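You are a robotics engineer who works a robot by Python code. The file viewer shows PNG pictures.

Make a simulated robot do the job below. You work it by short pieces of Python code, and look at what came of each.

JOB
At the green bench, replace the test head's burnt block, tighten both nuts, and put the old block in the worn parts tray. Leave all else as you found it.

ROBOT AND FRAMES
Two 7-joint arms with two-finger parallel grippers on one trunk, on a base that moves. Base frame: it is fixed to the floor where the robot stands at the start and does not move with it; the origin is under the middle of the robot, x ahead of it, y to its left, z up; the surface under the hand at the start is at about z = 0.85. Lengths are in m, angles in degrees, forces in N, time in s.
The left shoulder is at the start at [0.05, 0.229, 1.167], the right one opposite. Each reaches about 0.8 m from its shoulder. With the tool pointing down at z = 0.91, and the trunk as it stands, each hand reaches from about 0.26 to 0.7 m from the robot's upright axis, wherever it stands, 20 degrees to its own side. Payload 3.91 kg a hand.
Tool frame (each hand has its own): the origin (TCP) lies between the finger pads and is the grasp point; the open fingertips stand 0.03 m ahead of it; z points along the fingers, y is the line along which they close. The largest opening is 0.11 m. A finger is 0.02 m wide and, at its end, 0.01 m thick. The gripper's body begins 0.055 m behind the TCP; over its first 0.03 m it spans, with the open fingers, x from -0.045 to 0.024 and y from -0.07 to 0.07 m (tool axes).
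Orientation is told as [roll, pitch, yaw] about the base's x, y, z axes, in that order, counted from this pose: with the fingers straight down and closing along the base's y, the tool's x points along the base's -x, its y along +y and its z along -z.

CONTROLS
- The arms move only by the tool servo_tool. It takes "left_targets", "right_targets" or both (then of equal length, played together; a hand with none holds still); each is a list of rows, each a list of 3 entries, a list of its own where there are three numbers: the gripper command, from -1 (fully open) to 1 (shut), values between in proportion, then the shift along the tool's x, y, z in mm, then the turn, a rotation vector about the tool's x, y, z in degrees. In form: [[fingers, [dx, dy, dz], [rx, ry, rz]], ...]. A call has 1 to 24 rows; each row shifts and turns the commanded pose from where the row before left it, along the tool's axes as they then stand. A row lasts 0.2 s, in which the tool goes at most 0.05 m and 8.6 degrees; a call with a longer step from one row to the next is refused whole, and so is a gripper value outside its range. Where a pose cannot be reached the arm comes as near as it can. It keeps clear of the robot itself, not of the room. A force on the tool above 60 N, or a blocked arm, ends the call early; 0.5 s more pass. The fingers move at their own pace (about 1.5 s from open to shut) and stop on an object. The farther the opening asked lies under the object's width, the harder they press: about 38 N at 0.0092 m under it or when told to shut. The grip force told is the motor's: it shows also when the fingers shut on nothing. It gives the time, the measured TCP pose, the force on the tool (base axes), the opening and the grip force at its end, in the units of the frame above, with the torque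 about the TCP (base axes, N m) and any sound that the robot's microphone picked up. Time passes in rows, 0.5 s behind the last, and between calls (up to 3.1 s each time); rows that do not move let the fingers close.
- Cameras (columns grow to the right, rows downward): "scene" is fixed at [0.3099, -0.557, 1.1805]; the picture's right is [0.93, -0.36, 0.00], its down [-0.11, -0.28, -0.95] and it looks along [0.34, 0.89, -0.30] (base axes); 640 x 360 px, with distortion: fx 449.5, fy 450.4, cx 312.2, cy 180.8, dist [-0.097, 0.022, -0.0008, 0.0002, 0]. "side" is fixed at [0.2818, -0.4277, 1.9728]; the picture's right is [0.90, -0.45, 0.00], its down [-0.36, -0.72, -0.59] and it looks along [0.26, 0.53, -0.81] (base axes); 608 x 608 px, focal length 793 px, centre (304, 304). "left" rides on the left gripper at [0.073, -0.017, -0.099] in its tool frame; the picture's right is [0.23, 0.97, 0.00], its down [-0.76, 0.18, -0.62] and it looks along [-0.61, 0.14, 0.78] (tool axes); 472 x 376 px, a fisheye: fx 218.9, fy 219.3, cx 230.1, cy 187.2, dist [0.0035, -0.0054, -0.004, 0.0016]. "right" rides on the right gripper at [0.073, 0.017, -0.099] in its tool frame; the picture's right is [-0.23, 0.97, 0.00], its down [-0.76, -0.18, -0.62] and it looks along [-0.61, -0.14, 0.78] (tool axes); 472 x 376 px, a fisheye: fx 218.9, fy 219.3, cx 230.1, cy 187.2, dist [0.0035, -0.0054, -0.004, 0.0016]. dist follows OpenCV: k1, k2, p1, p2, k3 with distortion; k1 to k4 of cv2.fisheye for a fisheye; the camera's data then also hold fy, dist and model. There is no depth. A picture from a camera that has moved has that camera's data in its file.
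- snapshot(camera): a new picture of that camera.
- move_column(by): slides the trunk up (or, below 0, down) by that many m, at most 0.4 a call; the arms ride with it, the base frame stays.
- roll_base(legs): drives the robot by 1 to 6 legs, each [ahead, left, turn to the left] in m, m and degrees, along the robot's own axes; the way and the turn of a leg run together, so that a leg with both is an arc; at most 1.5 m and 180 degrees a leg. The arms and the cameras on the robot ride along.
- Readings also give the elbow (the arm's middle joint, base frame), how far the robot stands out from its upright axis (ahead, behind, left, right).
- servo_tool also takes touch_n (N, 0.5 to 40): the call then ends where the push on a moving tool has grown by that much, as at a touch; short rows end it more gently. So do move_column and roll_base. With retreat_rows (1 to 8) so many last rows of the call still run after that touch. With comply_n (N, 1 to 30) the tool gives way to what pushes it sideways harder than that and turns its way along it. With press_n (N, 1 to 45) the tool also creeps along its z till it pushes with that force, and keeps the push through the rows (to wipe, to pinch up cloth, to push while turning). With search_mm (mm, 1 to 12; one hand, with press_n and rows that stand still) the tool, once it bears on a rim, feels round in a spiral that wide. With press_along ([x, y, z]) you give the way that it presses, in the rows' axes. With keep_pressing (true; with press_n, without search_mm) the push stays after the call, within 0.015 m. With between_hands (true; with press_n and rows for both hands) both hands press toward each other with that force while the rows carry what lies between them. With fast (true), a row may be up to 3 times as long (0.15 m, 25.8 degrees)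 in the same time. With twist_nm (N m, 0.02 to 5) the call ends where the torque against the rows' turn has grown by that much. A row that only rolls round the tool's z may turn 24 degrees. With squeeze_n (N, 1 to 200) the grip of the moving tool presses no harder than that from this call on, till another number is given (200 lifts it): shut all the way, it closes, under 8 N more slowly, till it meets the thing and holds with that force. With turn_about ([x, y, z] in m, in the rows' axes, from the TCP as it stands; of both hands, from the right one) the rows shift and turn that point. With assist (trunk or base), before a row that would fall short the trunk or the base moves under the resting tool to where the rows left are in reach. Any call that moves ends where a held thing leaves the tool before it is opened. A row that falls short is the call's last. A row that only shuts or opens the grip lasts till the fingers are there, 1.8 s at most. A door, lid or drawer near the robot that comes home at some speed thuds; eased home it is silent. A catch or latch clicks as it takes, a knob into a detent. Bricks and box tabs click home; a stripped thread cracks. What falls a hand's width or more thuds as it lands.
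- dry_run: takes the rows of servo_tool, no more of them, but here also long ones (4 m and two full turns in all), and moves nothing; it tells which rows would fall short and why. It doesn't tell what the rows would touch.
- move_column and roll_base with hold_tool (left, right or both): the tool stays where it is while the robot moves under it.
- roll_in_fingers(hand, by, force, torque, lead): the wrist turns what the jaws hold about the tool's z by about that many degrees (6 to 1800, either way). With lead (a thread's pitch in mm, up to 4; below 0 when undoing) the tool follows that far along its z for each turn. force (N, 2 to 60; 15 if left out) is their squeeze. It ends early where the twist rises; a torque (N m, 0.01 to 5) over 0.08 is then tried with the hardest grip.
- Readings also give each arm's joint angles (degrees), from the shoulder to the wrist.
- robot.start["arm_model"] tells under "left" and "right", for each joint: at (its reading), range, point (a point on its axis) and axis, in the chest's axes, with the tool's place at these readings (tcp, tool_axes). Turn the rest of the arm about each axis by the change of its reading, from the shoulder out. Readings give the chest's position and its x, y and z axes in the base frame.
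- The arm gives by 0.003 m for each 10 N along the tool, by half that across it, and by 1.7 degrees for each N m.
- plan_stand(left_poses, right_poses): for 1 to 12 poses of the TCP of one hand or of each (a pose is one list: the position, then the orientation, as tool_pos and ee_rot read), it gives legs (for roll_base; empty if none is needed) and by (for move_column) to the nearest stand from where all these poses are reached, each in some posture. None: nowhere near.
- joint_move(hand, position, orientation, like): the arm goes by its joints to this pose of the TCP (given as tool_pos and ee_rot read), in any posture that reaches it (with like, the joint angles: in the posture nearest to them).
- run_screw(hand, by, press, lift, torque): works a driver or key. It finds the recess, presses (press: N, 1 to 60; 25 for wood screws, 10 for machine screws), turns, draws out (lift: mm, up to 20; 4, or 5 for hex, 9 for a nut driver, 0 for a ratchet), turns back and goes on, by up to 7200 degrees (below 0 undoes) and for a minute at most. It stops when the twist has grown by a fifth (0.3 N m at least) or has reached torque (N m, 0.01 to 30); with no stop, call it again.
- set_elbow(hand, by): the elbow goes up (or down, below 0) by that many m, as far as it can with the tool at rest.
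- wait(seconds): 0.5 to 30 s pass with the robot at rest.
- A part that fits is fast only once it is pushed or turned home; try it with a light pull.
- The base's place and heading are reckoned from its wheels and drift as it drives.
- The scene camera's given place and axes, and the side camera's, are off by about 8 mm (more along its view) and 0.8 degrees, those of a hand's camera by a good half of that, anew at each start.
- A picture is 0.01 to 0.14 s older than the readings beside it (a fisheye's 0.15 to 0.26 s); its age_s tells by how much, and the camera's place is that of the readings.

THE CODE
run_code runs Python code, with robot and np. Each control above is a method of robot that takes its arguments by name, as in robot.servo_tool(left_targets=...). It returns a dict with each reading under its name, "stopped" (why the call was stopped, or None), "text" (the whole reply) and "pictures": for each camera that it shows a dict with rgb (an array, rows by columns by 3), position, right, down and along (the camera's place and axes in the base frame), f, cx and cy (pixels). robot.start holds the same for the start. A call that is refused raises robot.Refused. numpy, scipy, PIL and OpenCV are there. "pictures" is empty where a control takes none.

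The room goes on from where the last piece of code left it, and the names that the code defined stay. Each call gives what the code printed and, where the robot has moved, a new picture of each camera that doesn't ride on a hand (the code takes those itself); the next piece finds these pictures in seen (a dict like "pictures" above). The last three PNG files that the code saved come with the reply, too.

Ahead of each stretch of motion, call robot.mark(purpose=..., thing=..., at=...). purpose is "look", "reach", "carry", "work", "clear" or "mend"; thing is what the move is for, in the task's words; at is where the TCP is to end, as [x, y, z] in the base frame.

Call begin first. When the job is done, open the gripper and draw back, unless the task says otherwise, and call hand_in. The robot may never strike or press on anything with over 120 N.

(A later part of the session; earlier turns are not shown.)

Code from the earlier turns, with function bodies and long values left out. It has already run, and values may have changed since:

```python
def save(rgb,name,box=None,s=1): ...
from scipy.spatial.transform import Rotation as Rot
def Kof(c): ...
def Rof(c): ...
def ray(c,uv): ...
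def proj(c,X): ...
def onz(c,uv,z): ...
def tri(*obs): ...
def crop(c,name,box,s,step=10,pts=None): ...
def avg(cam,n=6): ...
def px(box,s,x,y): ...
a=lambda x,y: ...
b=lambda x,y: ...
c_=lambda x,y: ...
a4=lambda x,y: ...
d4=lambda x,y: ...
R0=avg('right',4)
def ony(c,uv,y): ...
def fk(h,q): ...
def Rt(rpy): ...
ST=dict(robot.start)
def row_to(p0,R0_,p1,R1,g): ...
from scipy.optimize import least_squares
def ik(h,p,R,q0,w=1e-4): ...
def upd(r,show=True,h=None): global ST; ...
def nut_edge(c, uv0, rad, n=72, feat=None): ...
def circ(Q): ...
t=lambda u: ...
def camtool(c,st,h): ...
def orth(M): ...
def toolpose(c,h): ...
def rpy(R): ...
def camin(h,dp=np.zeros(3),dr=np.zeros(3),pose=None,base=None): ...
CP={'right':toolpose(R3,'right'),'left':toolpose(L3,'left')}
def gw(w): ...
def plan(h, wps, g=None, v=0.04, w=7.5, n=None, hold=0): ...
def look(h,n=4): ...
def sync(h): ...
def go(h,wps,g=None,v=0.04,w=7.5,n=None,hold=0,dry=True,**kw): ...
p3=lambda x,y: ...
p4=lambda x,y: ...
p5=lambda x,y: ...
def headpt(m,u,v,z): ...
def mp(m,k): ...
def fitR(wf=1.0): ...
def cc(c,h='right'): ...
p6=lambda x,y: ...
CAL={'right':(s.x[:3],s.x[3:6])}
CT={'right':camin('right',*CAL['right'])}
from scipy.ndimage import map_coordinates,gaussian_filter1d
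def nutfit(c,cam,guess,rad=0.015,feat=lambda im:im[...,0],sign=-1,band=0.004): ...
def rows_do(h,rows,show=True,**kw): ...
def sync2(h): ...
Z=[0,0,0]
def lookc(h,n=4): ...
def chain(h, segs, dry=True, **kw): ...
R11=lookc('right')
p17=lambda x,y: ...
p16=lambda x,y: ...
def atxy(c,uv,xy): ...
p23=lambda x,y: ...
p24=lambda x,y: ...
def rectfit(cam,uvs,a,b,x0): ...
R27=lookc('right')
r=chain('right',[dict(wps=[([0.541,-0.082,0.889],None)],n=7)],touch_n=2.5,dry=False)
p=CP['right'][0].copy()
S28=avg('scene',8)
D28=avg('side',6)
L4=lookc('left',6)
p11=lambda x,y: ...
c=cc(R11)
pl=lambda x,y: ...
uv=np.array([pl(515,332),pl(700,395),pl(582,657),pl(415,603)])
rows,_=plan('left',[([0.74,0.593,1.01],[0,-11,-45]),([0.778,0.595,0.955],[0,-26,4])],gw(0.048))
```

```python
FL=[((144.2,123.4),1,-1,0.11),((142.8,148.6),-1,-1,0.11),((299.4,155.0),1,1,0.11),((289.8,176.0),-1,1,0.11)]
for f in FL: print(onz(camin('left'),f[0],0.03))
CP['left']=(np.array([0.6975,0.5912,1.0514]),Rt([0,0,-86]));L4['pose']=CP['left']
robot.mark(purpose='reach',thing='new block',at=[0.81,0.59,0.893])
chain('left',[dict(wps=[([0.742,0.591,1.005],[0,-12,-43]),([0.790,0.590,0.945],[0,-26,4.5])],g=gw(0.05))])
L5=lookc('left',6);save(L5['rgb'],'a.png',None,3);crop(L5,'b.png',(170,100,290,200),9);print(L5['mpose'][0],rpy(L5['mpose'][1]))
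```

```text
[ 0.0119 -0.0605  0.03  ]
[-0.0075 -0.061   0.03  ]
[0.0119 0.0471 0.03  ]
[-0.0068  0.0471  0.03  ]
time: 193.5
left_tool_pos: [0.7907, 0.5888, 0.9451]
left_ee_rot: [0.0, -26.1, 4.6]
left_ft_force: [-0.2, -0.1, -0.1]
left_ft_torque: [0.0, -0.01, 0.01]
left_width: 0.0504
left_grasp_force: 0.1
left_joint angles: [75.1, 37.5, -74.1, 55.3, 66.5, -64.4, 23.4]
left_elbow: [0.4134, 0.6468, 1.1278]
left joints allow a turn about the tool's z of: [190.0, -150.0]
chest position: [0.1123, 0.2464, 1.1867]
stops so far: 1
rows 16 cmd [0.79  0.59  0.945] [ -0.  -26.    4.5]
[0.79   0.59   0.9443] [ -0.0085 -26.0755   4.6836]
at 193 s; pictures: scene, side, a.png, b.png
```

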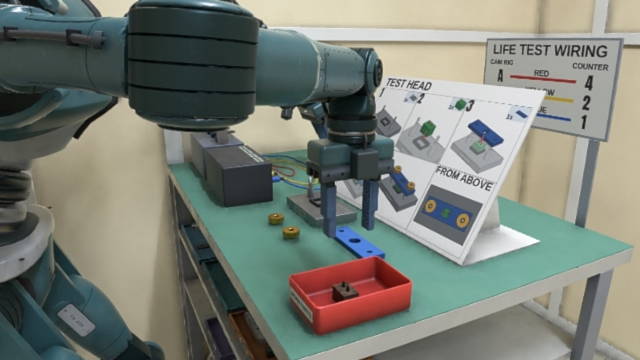

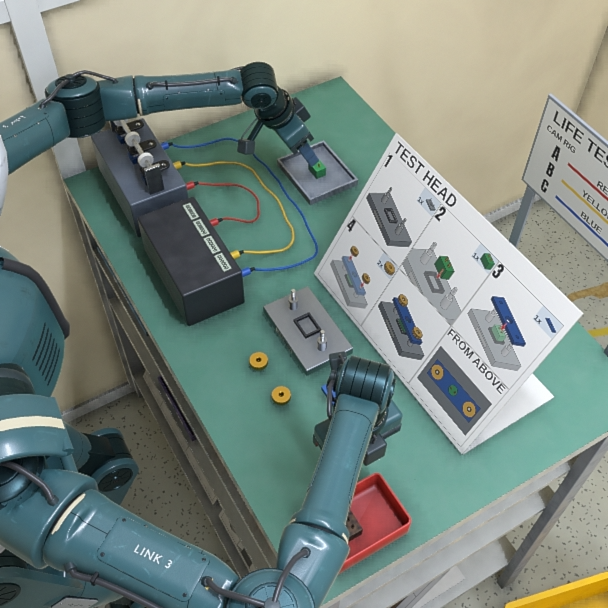

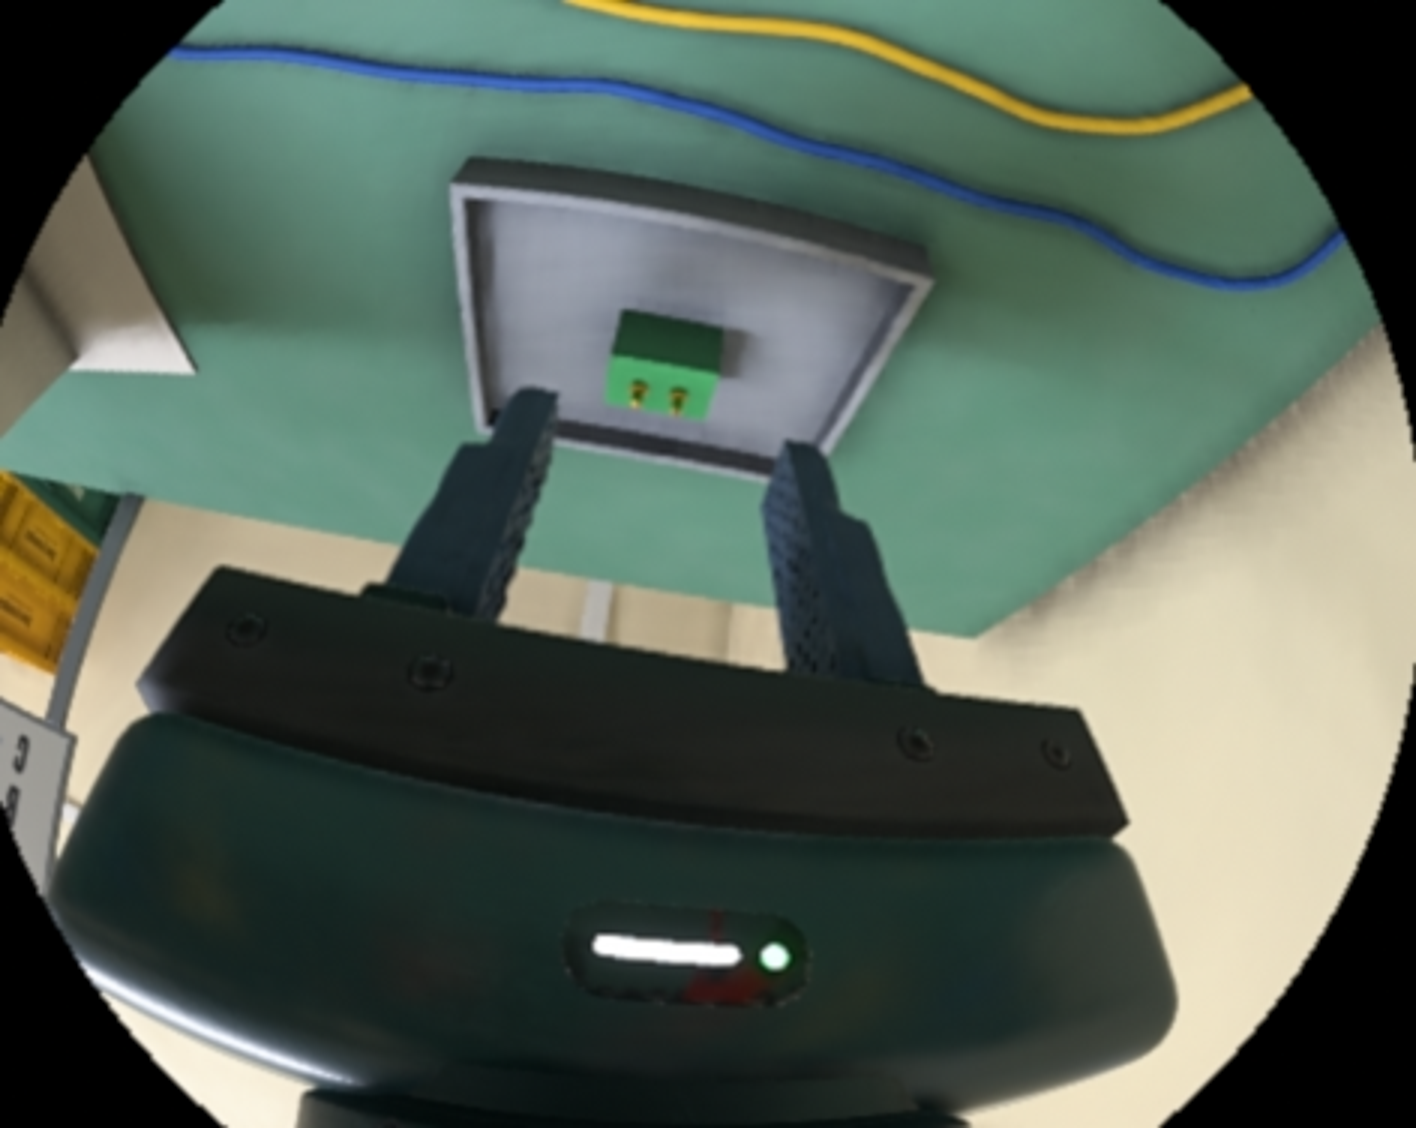

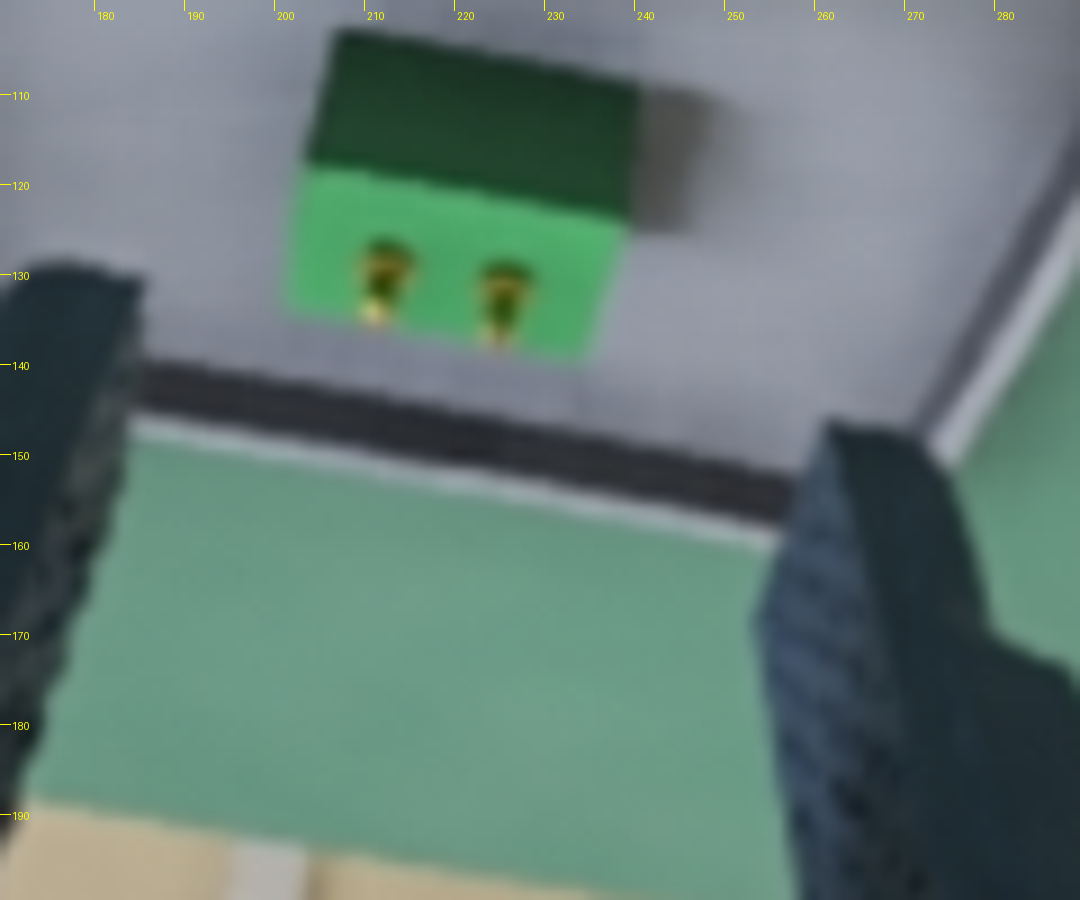

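```python
q5=lambda x,y:px((170,100),9,x,y);t3=lambda x,y:np.array([x,y])/3-.5
FL+=[(q5(148,276),1,-1,0.0504),(q5(829,414),1,1,0.0504),(q5(750,620),-1,1,0.0504)]
OL=[(L4,'k-+1',pl(515,332)),(L4,'k++1',pl(700,395)),(L4,'k+-1',pl(582,657)),(L4,'k--1',pl(415,603)),(L4,'k-+0',pl(465,278)),(L4,'k--0',pl(367,522)),
(L5,'k--1',q5(303,163)),(L5,'k-+1',q5(633,223)),(L5,'k++1',q5(586,366)),(L5,'k+-1',q5(281,311)),(L5,'k--0',q5(336,26)),(L5,'k-+0',q5(645,81)),
(L4,'t-+',t3(872,210)),(L4,'t--',t3(786,461)),(L4,'t+-',t3(969,506)),(L4,'t++',t3(1072,294)),(L5,'t--',t3(451,181)),(L5,'t-+',t3(935,280)),(L5,'t+-',t3(477,433))]
nl='x y z yaw h tx ty tz tyaw ta tb'.split();l0=[0.82,0.59,0.876,4.5,0.021,0.82,0.59,0.866,4,0.055,0.065]
def rz(a): return Rot.from_euler('z',a,degrees=True).as_matrix()
def lp(m,k):
    sg={'+':1,'-':-1}
    if k[0]=='k': return np.array([m['x'],m['y'],m['z']])+rz(m['yaw'])@np.array([sg[k[1]]*0.011,sg[k[2]]*0.016,(int(k[3])-1)*m['h']])
    if k[0]=='t': return np.array([m['tx'],m['ty'],m['tz']])+rz(m['tyaw'])@np.array([sg[k[1]]*m['ta'],sg[k[2]]*m['tb'],0])
def fitL():
    def res(x):
        m=dict(zip(nl,x[7:]));o=[]
        for c,k,uv in OL: o+=list((proj(camin('left',x[:3],x[3:6],c['pose']),lp(m,k))-uv)/0.4)
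        ct=camin('left',x[:3],x[3:6])
        for uv,sx,sy,w in FL: o+=list((proj(ct,[sx*0.0097,sy*(w/2+x[6]),0.03])-uv)/0.4)
        return np.r_[o,x[:3]/0.004,x[3:6]/0.007,(x[6]-0.001)/0.0005]
    s=least_squares(res,np.r_[np.zeros(7),l0],x_scale='jac');sd=np.sqrt(np.diag(np.linalg.inv(s.jac.T@s.jac)))
    print('dp',s.x[:3],'dr',np.degrees(s.x[3:6]),'fo',s.x[6],'rms',np.sqrt(np.mean(s.fun**2)));print({k:(round(v,4),round(e,4)) for k,v,e in zip(nl,s.x[7:].tolist(),sd[7:].tolist())});print(s.fun.round(1))
    CAL['left']=(s.x[:3],s.x[3:6]);CT['left']=camin('left',*CAL['left']);return dict(zip(nl,s.x[7:]))
ML=fitL()
```

```text
dp [-0.0007  0.0053 -0.0064] dr [-0.3643  0.5772 -0.0509] fo 0.0012581527567995538 rms 1.4445387282801343
{'x': (0.8274, 0.0008), 'y': (0.5911, 0.0002), 'z': (0.8785, 0.0008), 'yaw': (5.3169, 0.4907), 'h': (0.0204, 0.0005), 'tx': (0.8299, 0.0009), 'ty': (0.5912, 0.0003), 'tz': (0.8642, 0.0011), 'tyaw': (4.901, 0.2186), 'ta': (0.0562, 0.0004), 'tb': (0.0653, 0.0005)}
[ 0.3  1.2 -1.8 -0.5  1.  -2.4  0.4 -0.8 -1.2 -0.2  0.1  0.6 -0.4  0.3
 -0.2  1.5 -0.6 -0.2  0.  -0.8 -0.  -0.9  0.1  1.  -2.2  4.2  2.7  1.
  4.6 -1.7 -1.  -1.6  0.8 -2.6  1.5  2.7 -2.9 -1.8 -0.5  0.8  0.9 -1.3
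 -0.5 -0.2 -0.4 -0.2 -0.5  0.8 -1.   0.6  1.3 -0.1 -0.2  1.3 -1.6 -0.9
  1.4 -0.1  0.5]
at 193 s; pictures: none, as the robot has not moved
```

```python
OL_=[0,-26,5];RL=Rt(OL_)
def grasp_from(top,yaw,depth=0.0085):
    R=Rt([0,-26,yaw]);return np.array(top)+rz(yaw)@np.array([0.0025,0,-depth])-0.03*R[:,2]
g=grasp_from([ML['x'],ML['y'],ML['z']],5,0.006);print(g)
chain('left',[dict(wps=[(g,OL_)],v=0.015,g=gw(0.047))])
L6=lookc('left',6);crop(L6,'b.png',(170,100,290,200),9);print(L6['mpose'][0],rpy(L6['mpose'][1]))
```

```text
[0.8168 0.5901 0.8994]
time: 194.8
left_tool_pos: [0.8182, 0.5911, 0.898]
left_ee_rot: [-0.1, -26.0, 5.1]
left_ft_force: [0.2, -0.2, 0.0]
left_ft_torque: [-0.02, 0.03, -0.03]
left_width: 0.0465
left_grasp_force: 0.0
left_joint angles: [73.1, 27.1, -72.7, 35.1, 67.8, -57.7, 13.9]
left_elbow: [0.4353, 0.5997, 1.1106]
left joints allow a turn about the tool's z of: [180.0, -160.0]
chest position: [0.1123, 0.2464, 1.1867]
stops so far: 1
rows 5 cmd [0.8168 0.5901 0.8994] [  0. -26.   5.]
[0.817  0.5902 0.8988] [ -0.0787 -25.8751   5.0063]
at 195 s; pictures: scene, side, b.png
```

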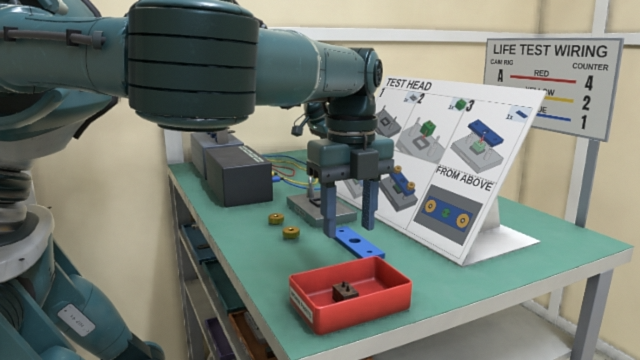

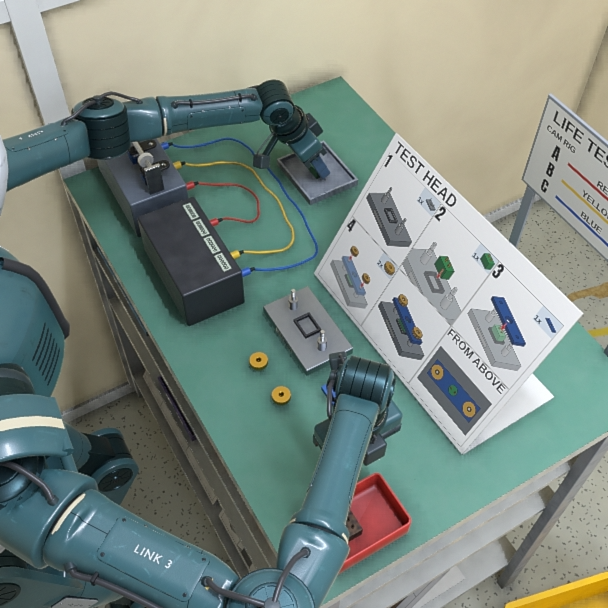

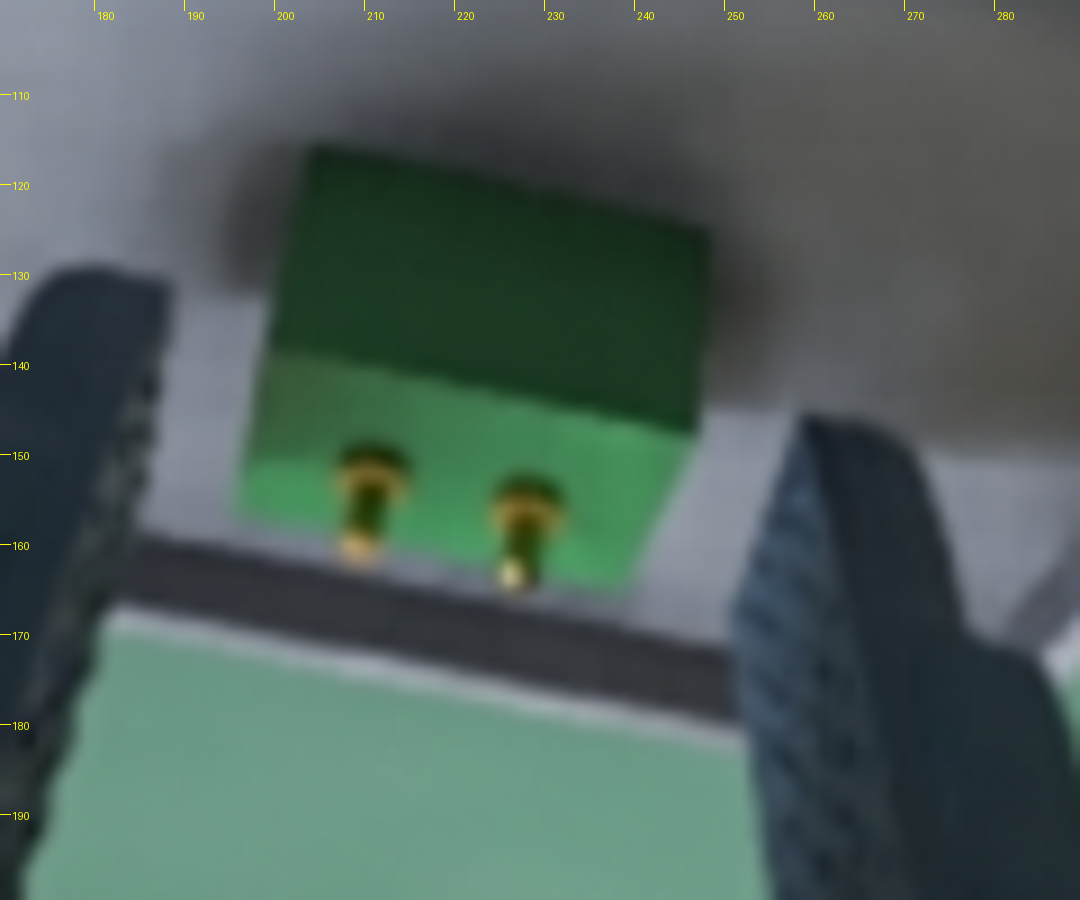

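```python
FL+=[(q5(174,281),1,-1,0.0465),(q5(803,411),1,1,0.0465),(q5(727,615),-1,1,0.0465)]
B6=[('k--1',q5(264,347)),('k-+1',q5(702,437)),('k++1',q5(627,599)),('k+-1',q5(232,516)),('k--0',q5(308,138)),('k-+0',q5(714,229))]
OL+=[(L6,k,u) for k,u in B6]
ML=fitL()
def blockfit(cam,obs,x0,h=0.0205,free=False):
    def f(x):
        m=dict(x=x[0],y=x[1],z=x[2],yaw=x[3],h=h);return np.concatenate([proj(cam,lp(m,k))-u for k,u in obs])
    s=least_squares(f,x0,x_scale='jac');return s.x,np.abs(s.fun).max()
print(blockfit(cc(L6,'left'),B6,[0.827,0.591,0.878,5]))
```

```text
dp [-0.0019  0.006  -0.0069] dr [-0.2801  1.0847  0.2176] fo 0.0011585367319582407 rms 1.538944081837848
{'x': (0.8283, 0.0005), 'y': (0.591, 0.0002), 'z': (0.8765, 0.0004), 'yaw': (4.4497, 0.3582), 'h': (0.0211, 0.0003), 'tx': (0.8301, 0.0008), 'ty': (0.5915, 0.0003), 'tz': (0.8631, 0.0009), 'tyaw': (4.6214, 0.1993), 'ta': (0.0562, 0.0004), 'tb': (0.0657, 0.0004)}
[ 0.8  1.8 -1.7  0.3  0.9 -1.9  0.6 -0.6 -1.1  0.3 -0.   0.8 -0.1 -1.6
 -1.   0.  -1.9 -1.7 -0.4 -2.6  0.3 -3.  -0.8 -0.8 -1.9  4.2  3.1  2.1
  4.6 -0.7 -1.4 -1.9  1.8 -2.8  1.6  2.3 -3.  -1.5  0.4  1.9 -0.1  1.4
 -0.2 -0.7  2.   1.7  1.4  2.3 -0.1  0.7 -0.8  1.3  0.7 -0.5 -0.7 -1.2
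 -0.2 -0.7 -0.8  0.8 -1.6 -0.1  1.1 -0.3 -1.   0.7 -1.  -0.8  1.2 -0.2
 -0.5  1.5 -1.7 -0.7  2.7  0.5  0.3]
(array([0.8261, 0.5903, 0.8776, 3.9072]), np.float64(0.4765056870766671))
at 195 s; pictures: none, as the robot has not moved
```

```python
OL_=[0,-26,4.2]
g=grasp_from([0.827,0.5905,0.877],4.2,0.008);print(g)
chain('left',[dict(wps=[(g,OL_)],n=1)],show=False)
rows_do('left',[[1,Z,Z],[1,Z,Z]],squeeze_n=18)
L7=lookc('left',6);crop(L7,'a.png',(170,100,290,200),9);LG=CP['left'][0].copy()
assert 0.028<ST['left_width']<0.034
robot.mark(purpose='carry',thing='new block into the test head pocket',at=[0.629,0.255,0.91])
top=np.array([0.6401,0.2562,0.891]);gi=grasp_from(top,4.0,0.008);print(gi)
rows,_=plan('left',[(LG+[-0.004,0,0.025],None),([0.77,0.56,0.975],None),([0.675,0.43,1.01],None),([0.635,0.30,0.995],None),(gi+[0,0,0.05],[0,-26,4])],v=0.035)
print(len(rows),robot.dry_run(left_targets=rows)['text'])
```

```text
[0.8164 0.5897 0.896 ]
rows 1 cmd [0.8164 0.5897 0.896 ] [  0.  -26.    4.2]
time: 196.7
left_tool_pos: [0.8176, 0.5902, 0.8948]
left_ee_rot: [0.0, -26.0, 4.3]
left_ft_force: [-0.4, 0.3, 0.3]
left_mean force: [-0.06, 0.2, 0.19]
left_ft_torque: [-0.01, -0.02, 0.01]
left_width: 0.0308
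left_grasp_force: 18.6
left_joint angles: [72.8, 27.0, -72.5, 34.9, 67.9, -57.3, 12.9]
left_elbow: [0.4368, 0.5974, 1.1086]
left joints allow a turn about the tool's z of: [180.0, -160.0]
chest position: [0.1124, 0.2464, 1.1867]
stops so far: 1
[0.6295 0.2555 0.91  ]
17 every row is in reach
at 197 s; pictures: scene, side, a.png
```

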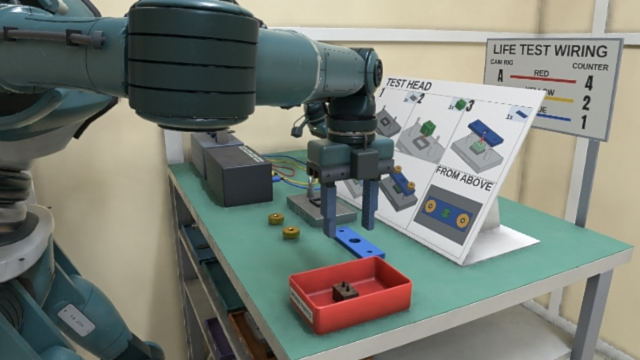

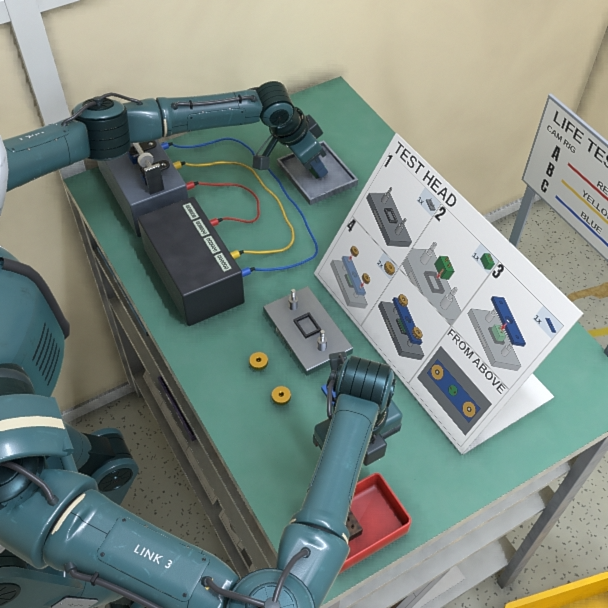

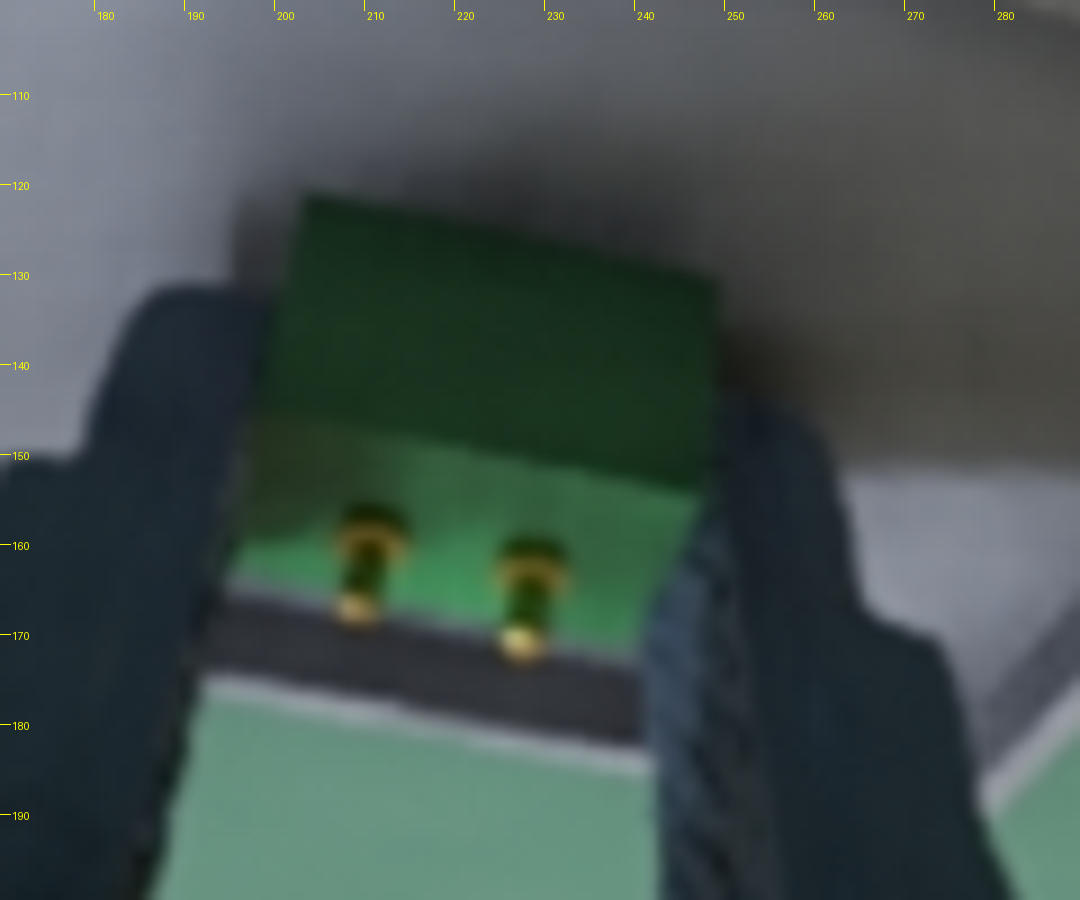

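```python
chain('left',[dict(wps=[(LG+[-0.004,0,0.025],None),([0.772,0.55,0.97],None),([0.685,0.42,0.995],None),([0.636,0.295,0.985],None),(gi+[0,0,0.045],[0,-26,4])],v=0.035)])
L8=lookc('left',6);save(L8['rgb'],'a.png',None,3);crop(np.asarray(L8['rgb'])**0.7*255**0.3,'b.png',(170,70,290,190),9);print(L8['mpose'][0],rpy(L8['mpose'][1]))
```

```text
time: 200.4
left_tool_pos: [0.6314, 0.2546, 0.9535]
left_ee_rot: [0.0, -26.0, 3.9]
left_ft_force: [0.3, 0.5, -1.0]
left_ft_torque: [-0.01, -0.01, 0.02]
left_width: 0.0308
left_grasp_force: 18.1
left_joint angles: [74.8, 15.0, -83.0, 92.5, 49.9, -88.9, 79.6]
left_elbow: [0.4583, 0.5373, 1.1102]
left joints allow a turn about the tool's z of: [260.0, -140.0]
chest position: [0.1118, 0.2468, 1.1891]
stops so far: 1
rows 16 cmd [0.6295 0.2555 0.955 ] [  0. -26.   4.]
[0.63   0.255  0.9545] [ -0.0285 -25.8822   3.9108]
at 200 s; pictures: scene, side, a.png, b.png
```

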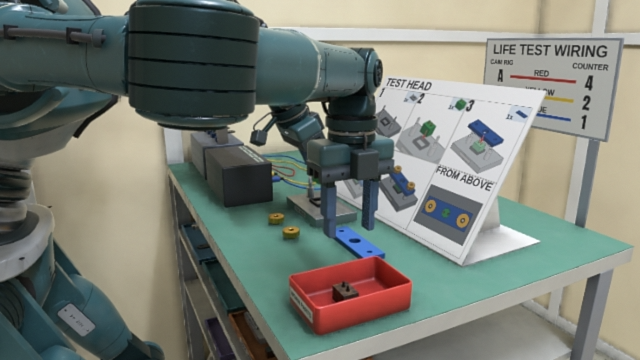

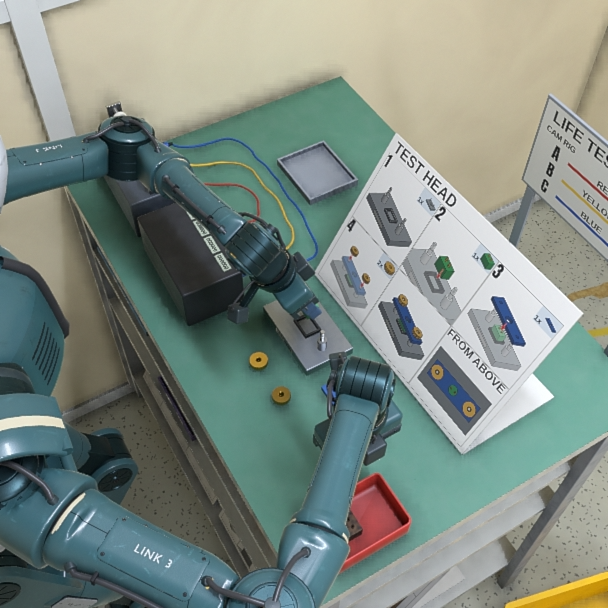

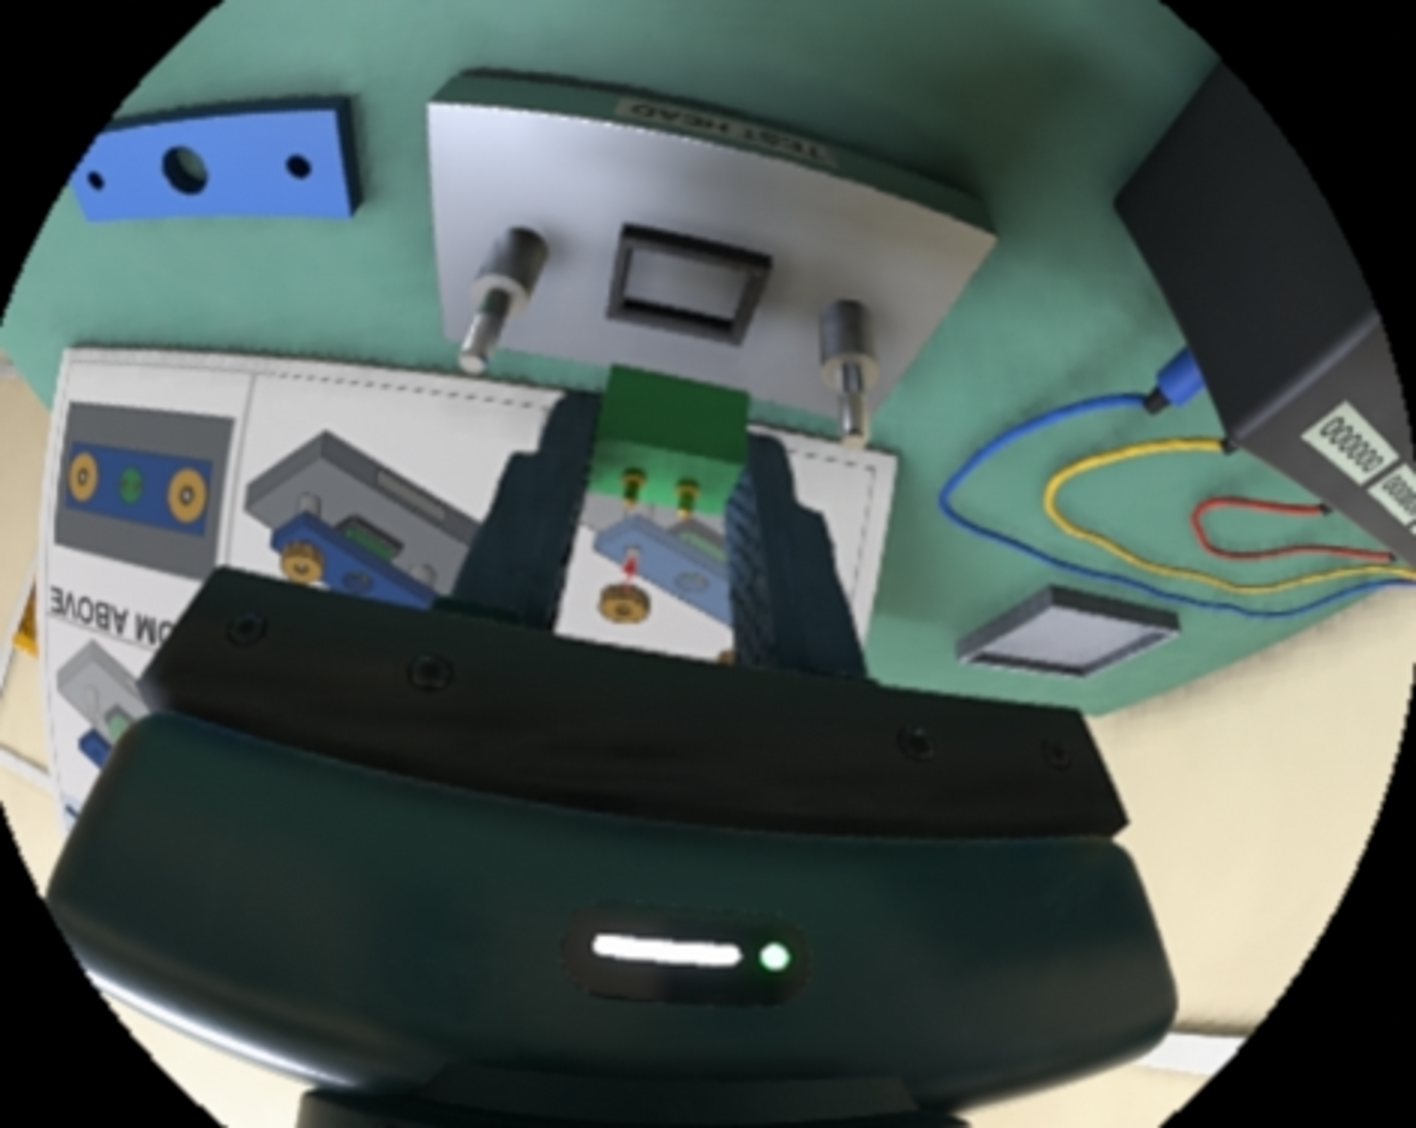

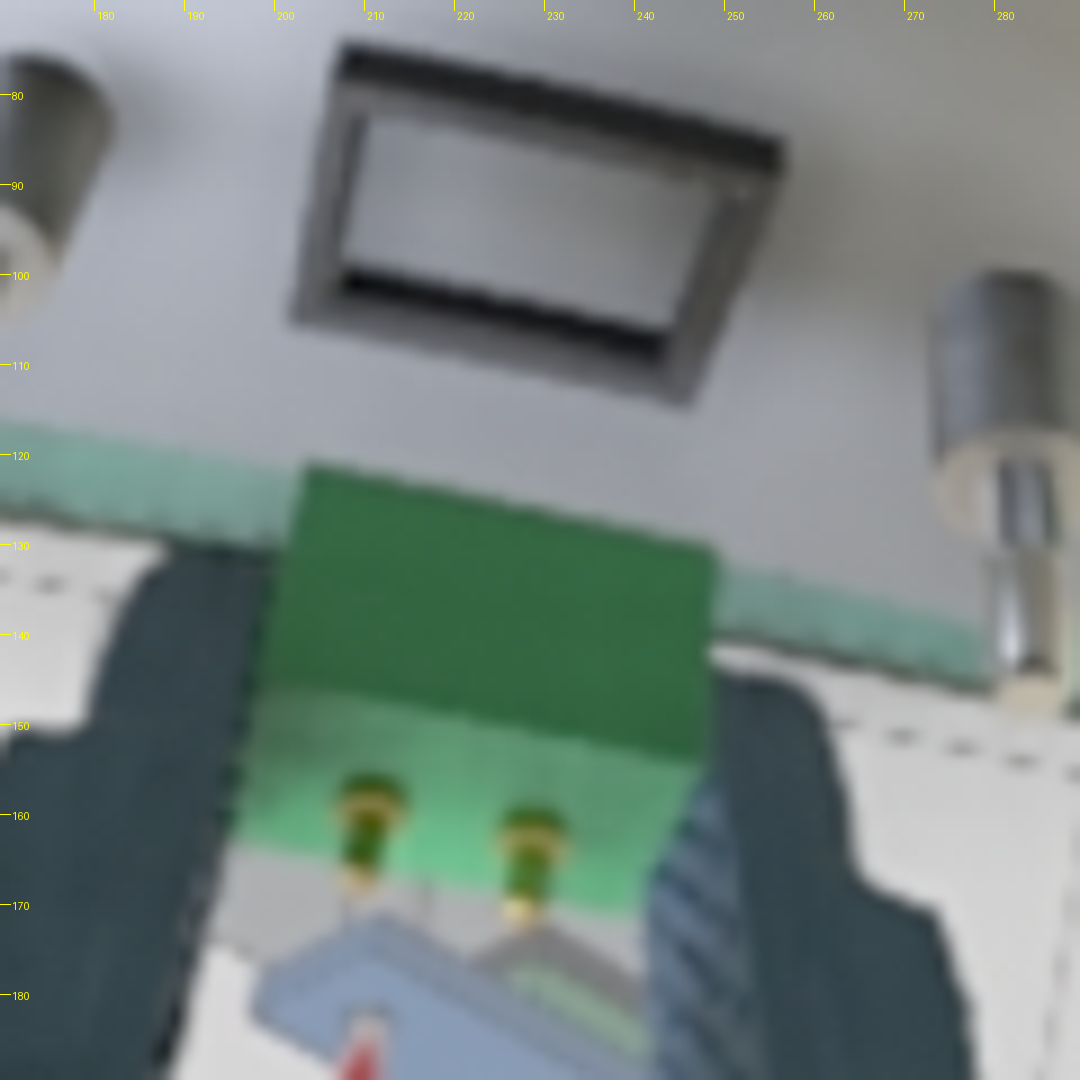

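```python
q8=lambda x,y:px((170,70),9,x,y)
c=cc(L8,'left')
B8=[('k--0',q8(305,459)),('k-+0',q8(720,550)),('k--1',q8(256,677)),('k-+1',q8(705,765)),('k+-1',q8(226,837)),('k++1',q8(630,918))]
print(blockfit(c,B8,[0.64,0.256,0.936,4],h=0.021),blockfit(c,B8,[0.64,0.256,0.936,4],h=0.020))
H8=[((-0.0155,-0.0205,0.006),q8(331,77)),((-0.0155,0.0205,0.006),q8(789,175)),((0.0155,0.0205,0.006),q8(692,410)),((0.0155,-0.0205,0.006),q8(288,323)),((-0.0155,-0.0205,0),q8(340,38)),((-0.0155,0.0205,0),q8(788,137)),
((-0.045,-0.075,0),t3(428,102)),((-0.045,0.075,0),t3(997,238))]
def headfit(cam,obs,x0):
    def f(x): return np.concatenate([proj(cam,x[:3]+rz(x[3])@np.array(k))-u for k,u in obs])
    s=least_squares(f,x0,x_scale='jac');return s.x,s.fun.round(1)
print(headfit(c,H8,[0.64,0.256,0.87,4]));print(headfit(c,H8[:6],[0.64,0.256,0.87,4]))
print(onz(c,np.array([q8(350,112),q8(333,295),q8(665,367),q8(735,192)]),0.876))
def edgefit(c,cam,A,B,feat,sign=0,band=2.5,n=25):
    # subpixel image edge near the projected 3D segment
    f=feat(np.asarray(c['rgb'],np.float32));t=np.linspace(0.12,0.88,n)[:,None];uv=proj(cam,np.array(A)*(1-t)+np.array(B)*t)
    d=uv[-1]-uv[0];d/=np.linalg.norm(d);nn=np.array([-d[1],d[0]]);rs=np.arange(-band-2,band+2,0.05);out=[]
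    for p in uv:
        q=p+rs[:,None]*nn;v=map_coordinates(f,[q[:,1],q[:,0]],order=3);g=np.abs(gaussian_filter1d(v,12,order=1));g[np.abs(rs)>band]=0;out.append(q[np.argmax(g)])
    return np.array(out)
bx,_=blockfit(c,B8,[0.64,0.256,0.936,4],h=0.021);m=dict(x=bx[0],y=bx[1],z=bx[2],yaw=bx[3],h=0.021)
# block length seen in L6, where both ends are free
c6=cc(L6,'left');b6,_=blockfit(c6,B6,[0.827,0.591,0.878,5],h=0.021);m6=dict(x=b6[0],y=b6[1],z=b6[2],yaw=4.2,h=0.021)
for k0,k1 in (('k--0','k--1'),('k-+0','k-+1')):
    e=edgefit(L6,c6,lp(m6,k0),lp(m6,k1),lambda im:im[...,0]+im[...,2]+im[...,1]);d=ray(c6,e);nx=rz(4.2)[:,0]
    X=c6['position']+d*((lp(m6,k0)-c6['position'])@nx/(d@nx))[:,None];print(((X-b6[:3])@rz(4.2)[:,1]).mean())
print(b6)
```

```text
(array([0.6398, 0.2562, 0.9376, 3.0562]), np.float64(0.5415283159001945)) (array([0.6387, 0.256 , 0.9381, 3.0452]), np.float64(0.5907703122198313))
(array([0.6392, 0.2551, 0.8687, 3.4444]), array([ 0. , -0.3, -0.3,  0.2,  0.1, -0.1,  0. ,  0. ,  0.3, -0.1, -0.1,
        0.2, -0.1,  0.1,  0.1, -0. ]))
(array([0.6389, 0.255 , 0.8692, 3.6671]), array([-0.1, -0.3, -0.2,  0.2,  0.2, -0. ,  0. ,  0.1,  0.1, -0. , -0.1,
        0.1]))
[[0.6277 0.2361 0.876 ]
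 [0.6497 0.239  0.876 ]
 [0.6479 0.2717 0.876 ]
 [0.6249 0.2706 0.876 ]]
-0.015956978760073657
0.015872088773695402
[0.8267 0.5904 0.8774 3.9113]
at 200 s; pictures: none, as the robot has not moved
```

```python
p=CP['left'][0].copy()
chain('left',[dict(wps=[(p+[-0.0004,-0.0011,-0.039],[0,-26,4.3])],v=0.012)],dry=False)
L9=lookc('left',6);crop(np.asarray(L9['rgb'])**0.6*255**0.4,'b.png',(180,95,280,185),11);print(L9['mpose'][0],rpy(L9['mpose'][1]))
D9=avg('side',6);crop(D9,'c.png',(280,285,340,355),15)
```

```text
time: 201.8
left_tool_pos: [0.6289, 0.2532, 0.9148]
left_ee_rot: [0.1, -26.0, 4.4]
left_ft_force: [0.1, 0.5, -0.5]
left_ft_torque: [-0.02, -0.02, -0.01]
left_width: 0.0308
left_grasp_force: 18.0
left_joint angles: [71.0, 14.3, -85.1, 90.3, 46.0, -85.6, 80.6]
left_elbow: [0.4523, 0.5337, 1.0905]
left joints allow a turn about the tool's z of: [270.0, -140.0]
chest position: [0.1118, 0.2468, 1.1891]
stops so far: 1
rows 5 cmd [0.6291 0.2544 0.916 ] [  0.  -26.    4.3]
[0.6287 0.2535 0.914 ] [  0.0379 -25.9111   4.3233]
at 202 s; pictures: scene, side, b.png, c.png
```

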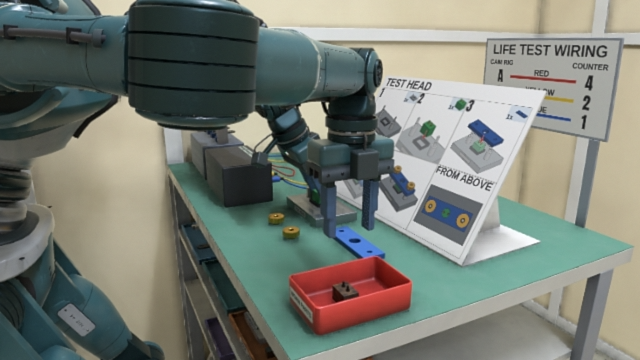

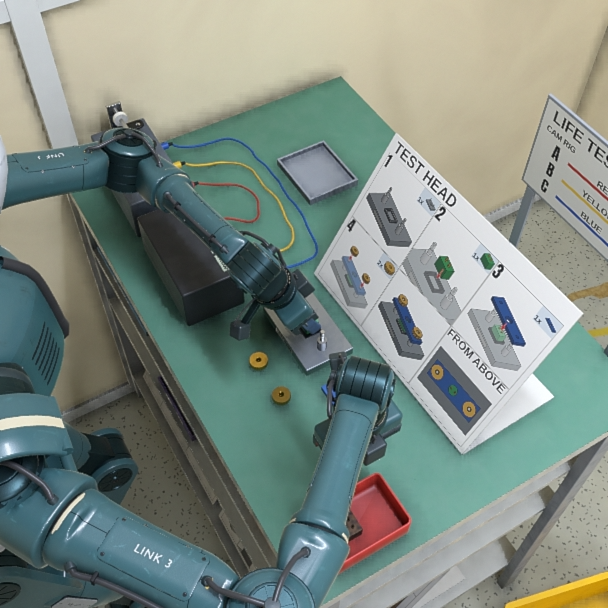

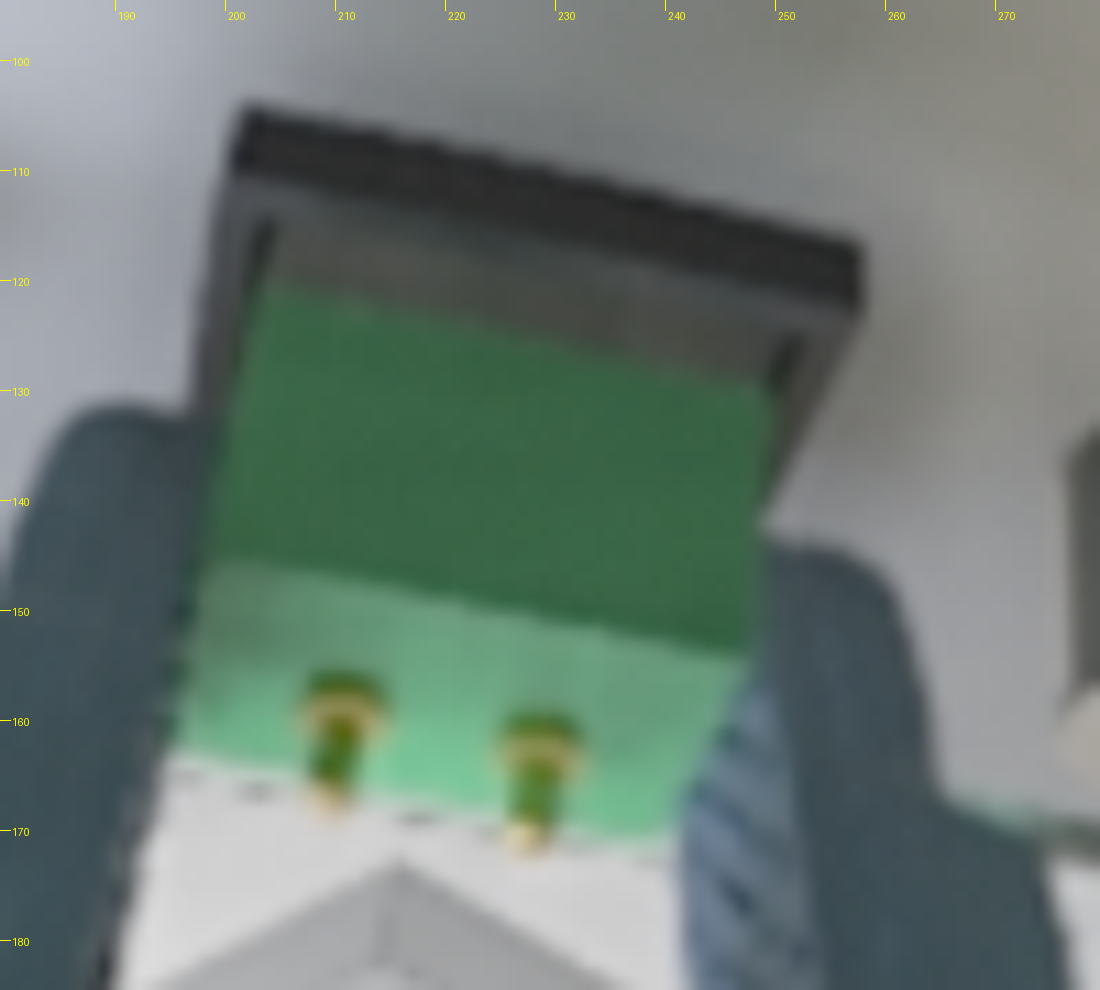

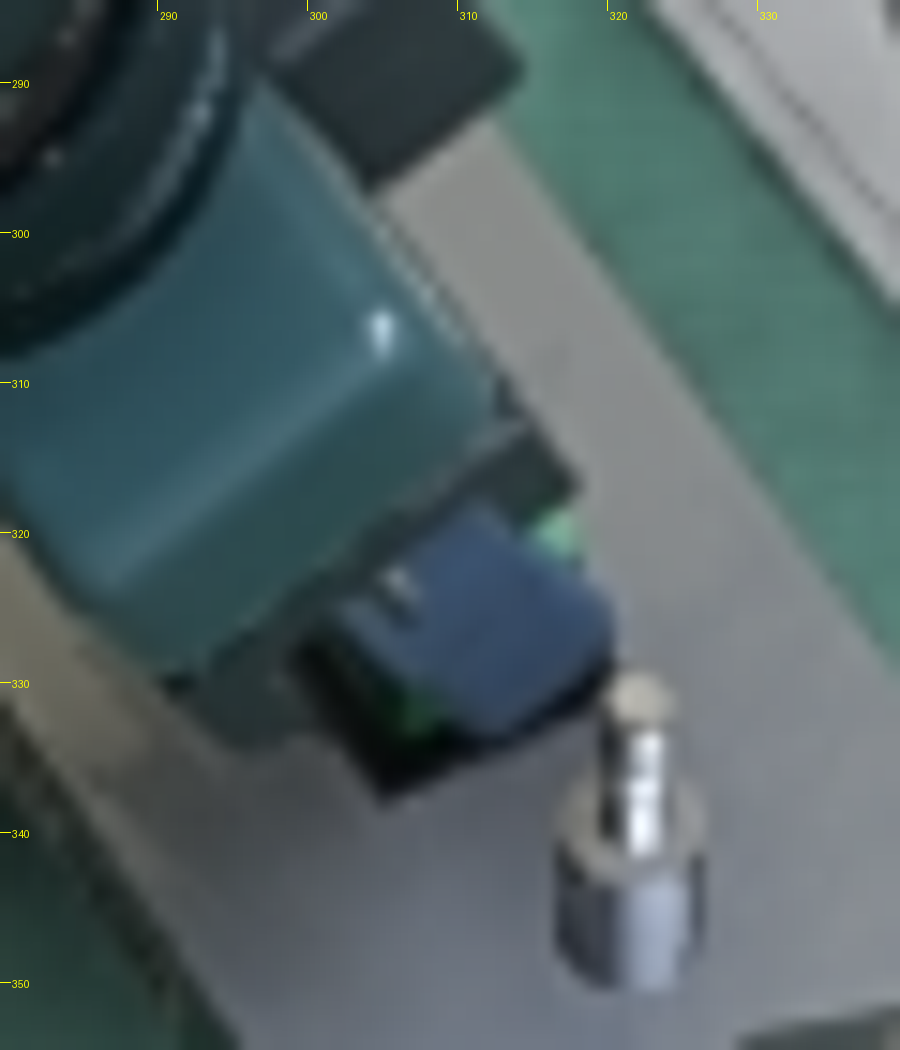

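```python
q9=lambda x,y:px((180,95),11,x,y);c=cc(L9,'left')
H9=[((-0.0155,-0.0205,0.006),q9(222,168)),((-0.0155,0.0205,0.006),q9(866,315)),((-0.0155,-0.0205,0),q9(242,97)),((-0.0155,0.0205,0),q9(866,241))]
hx,e=headfit(c,H9,[0.64,0.256,0.87,4]);print(hx,e);print(blockfit(c,B8,[0.64,0.256,0.9,4],h=0.021))
print(onz(c,np.array([q9(222,168),q9(866,315)]),0.8747).mean(0)+rz(3.7)@[0.0155,0,0])
S9=avg('scene',8);crop(np.asarray(S9['rgb'])**0.7*255**0.3,'a.png',(295,170,345,220),20,5)
save(L9['rgb'],'b.png',None,3)
```

```text
[0.6394 0.2555 0.8667 2.8746] [ 0.1 -0.3 -0.  -0.4 -0.2  0.3  0.1  0.4]
(array([0.6394, 0.2551, 0.8986, 3.3562]), np.float64(0.5415292216858063))
[0.6377 0.2554 0.8747]
at 202 s; pictures: a.png, b.png
```

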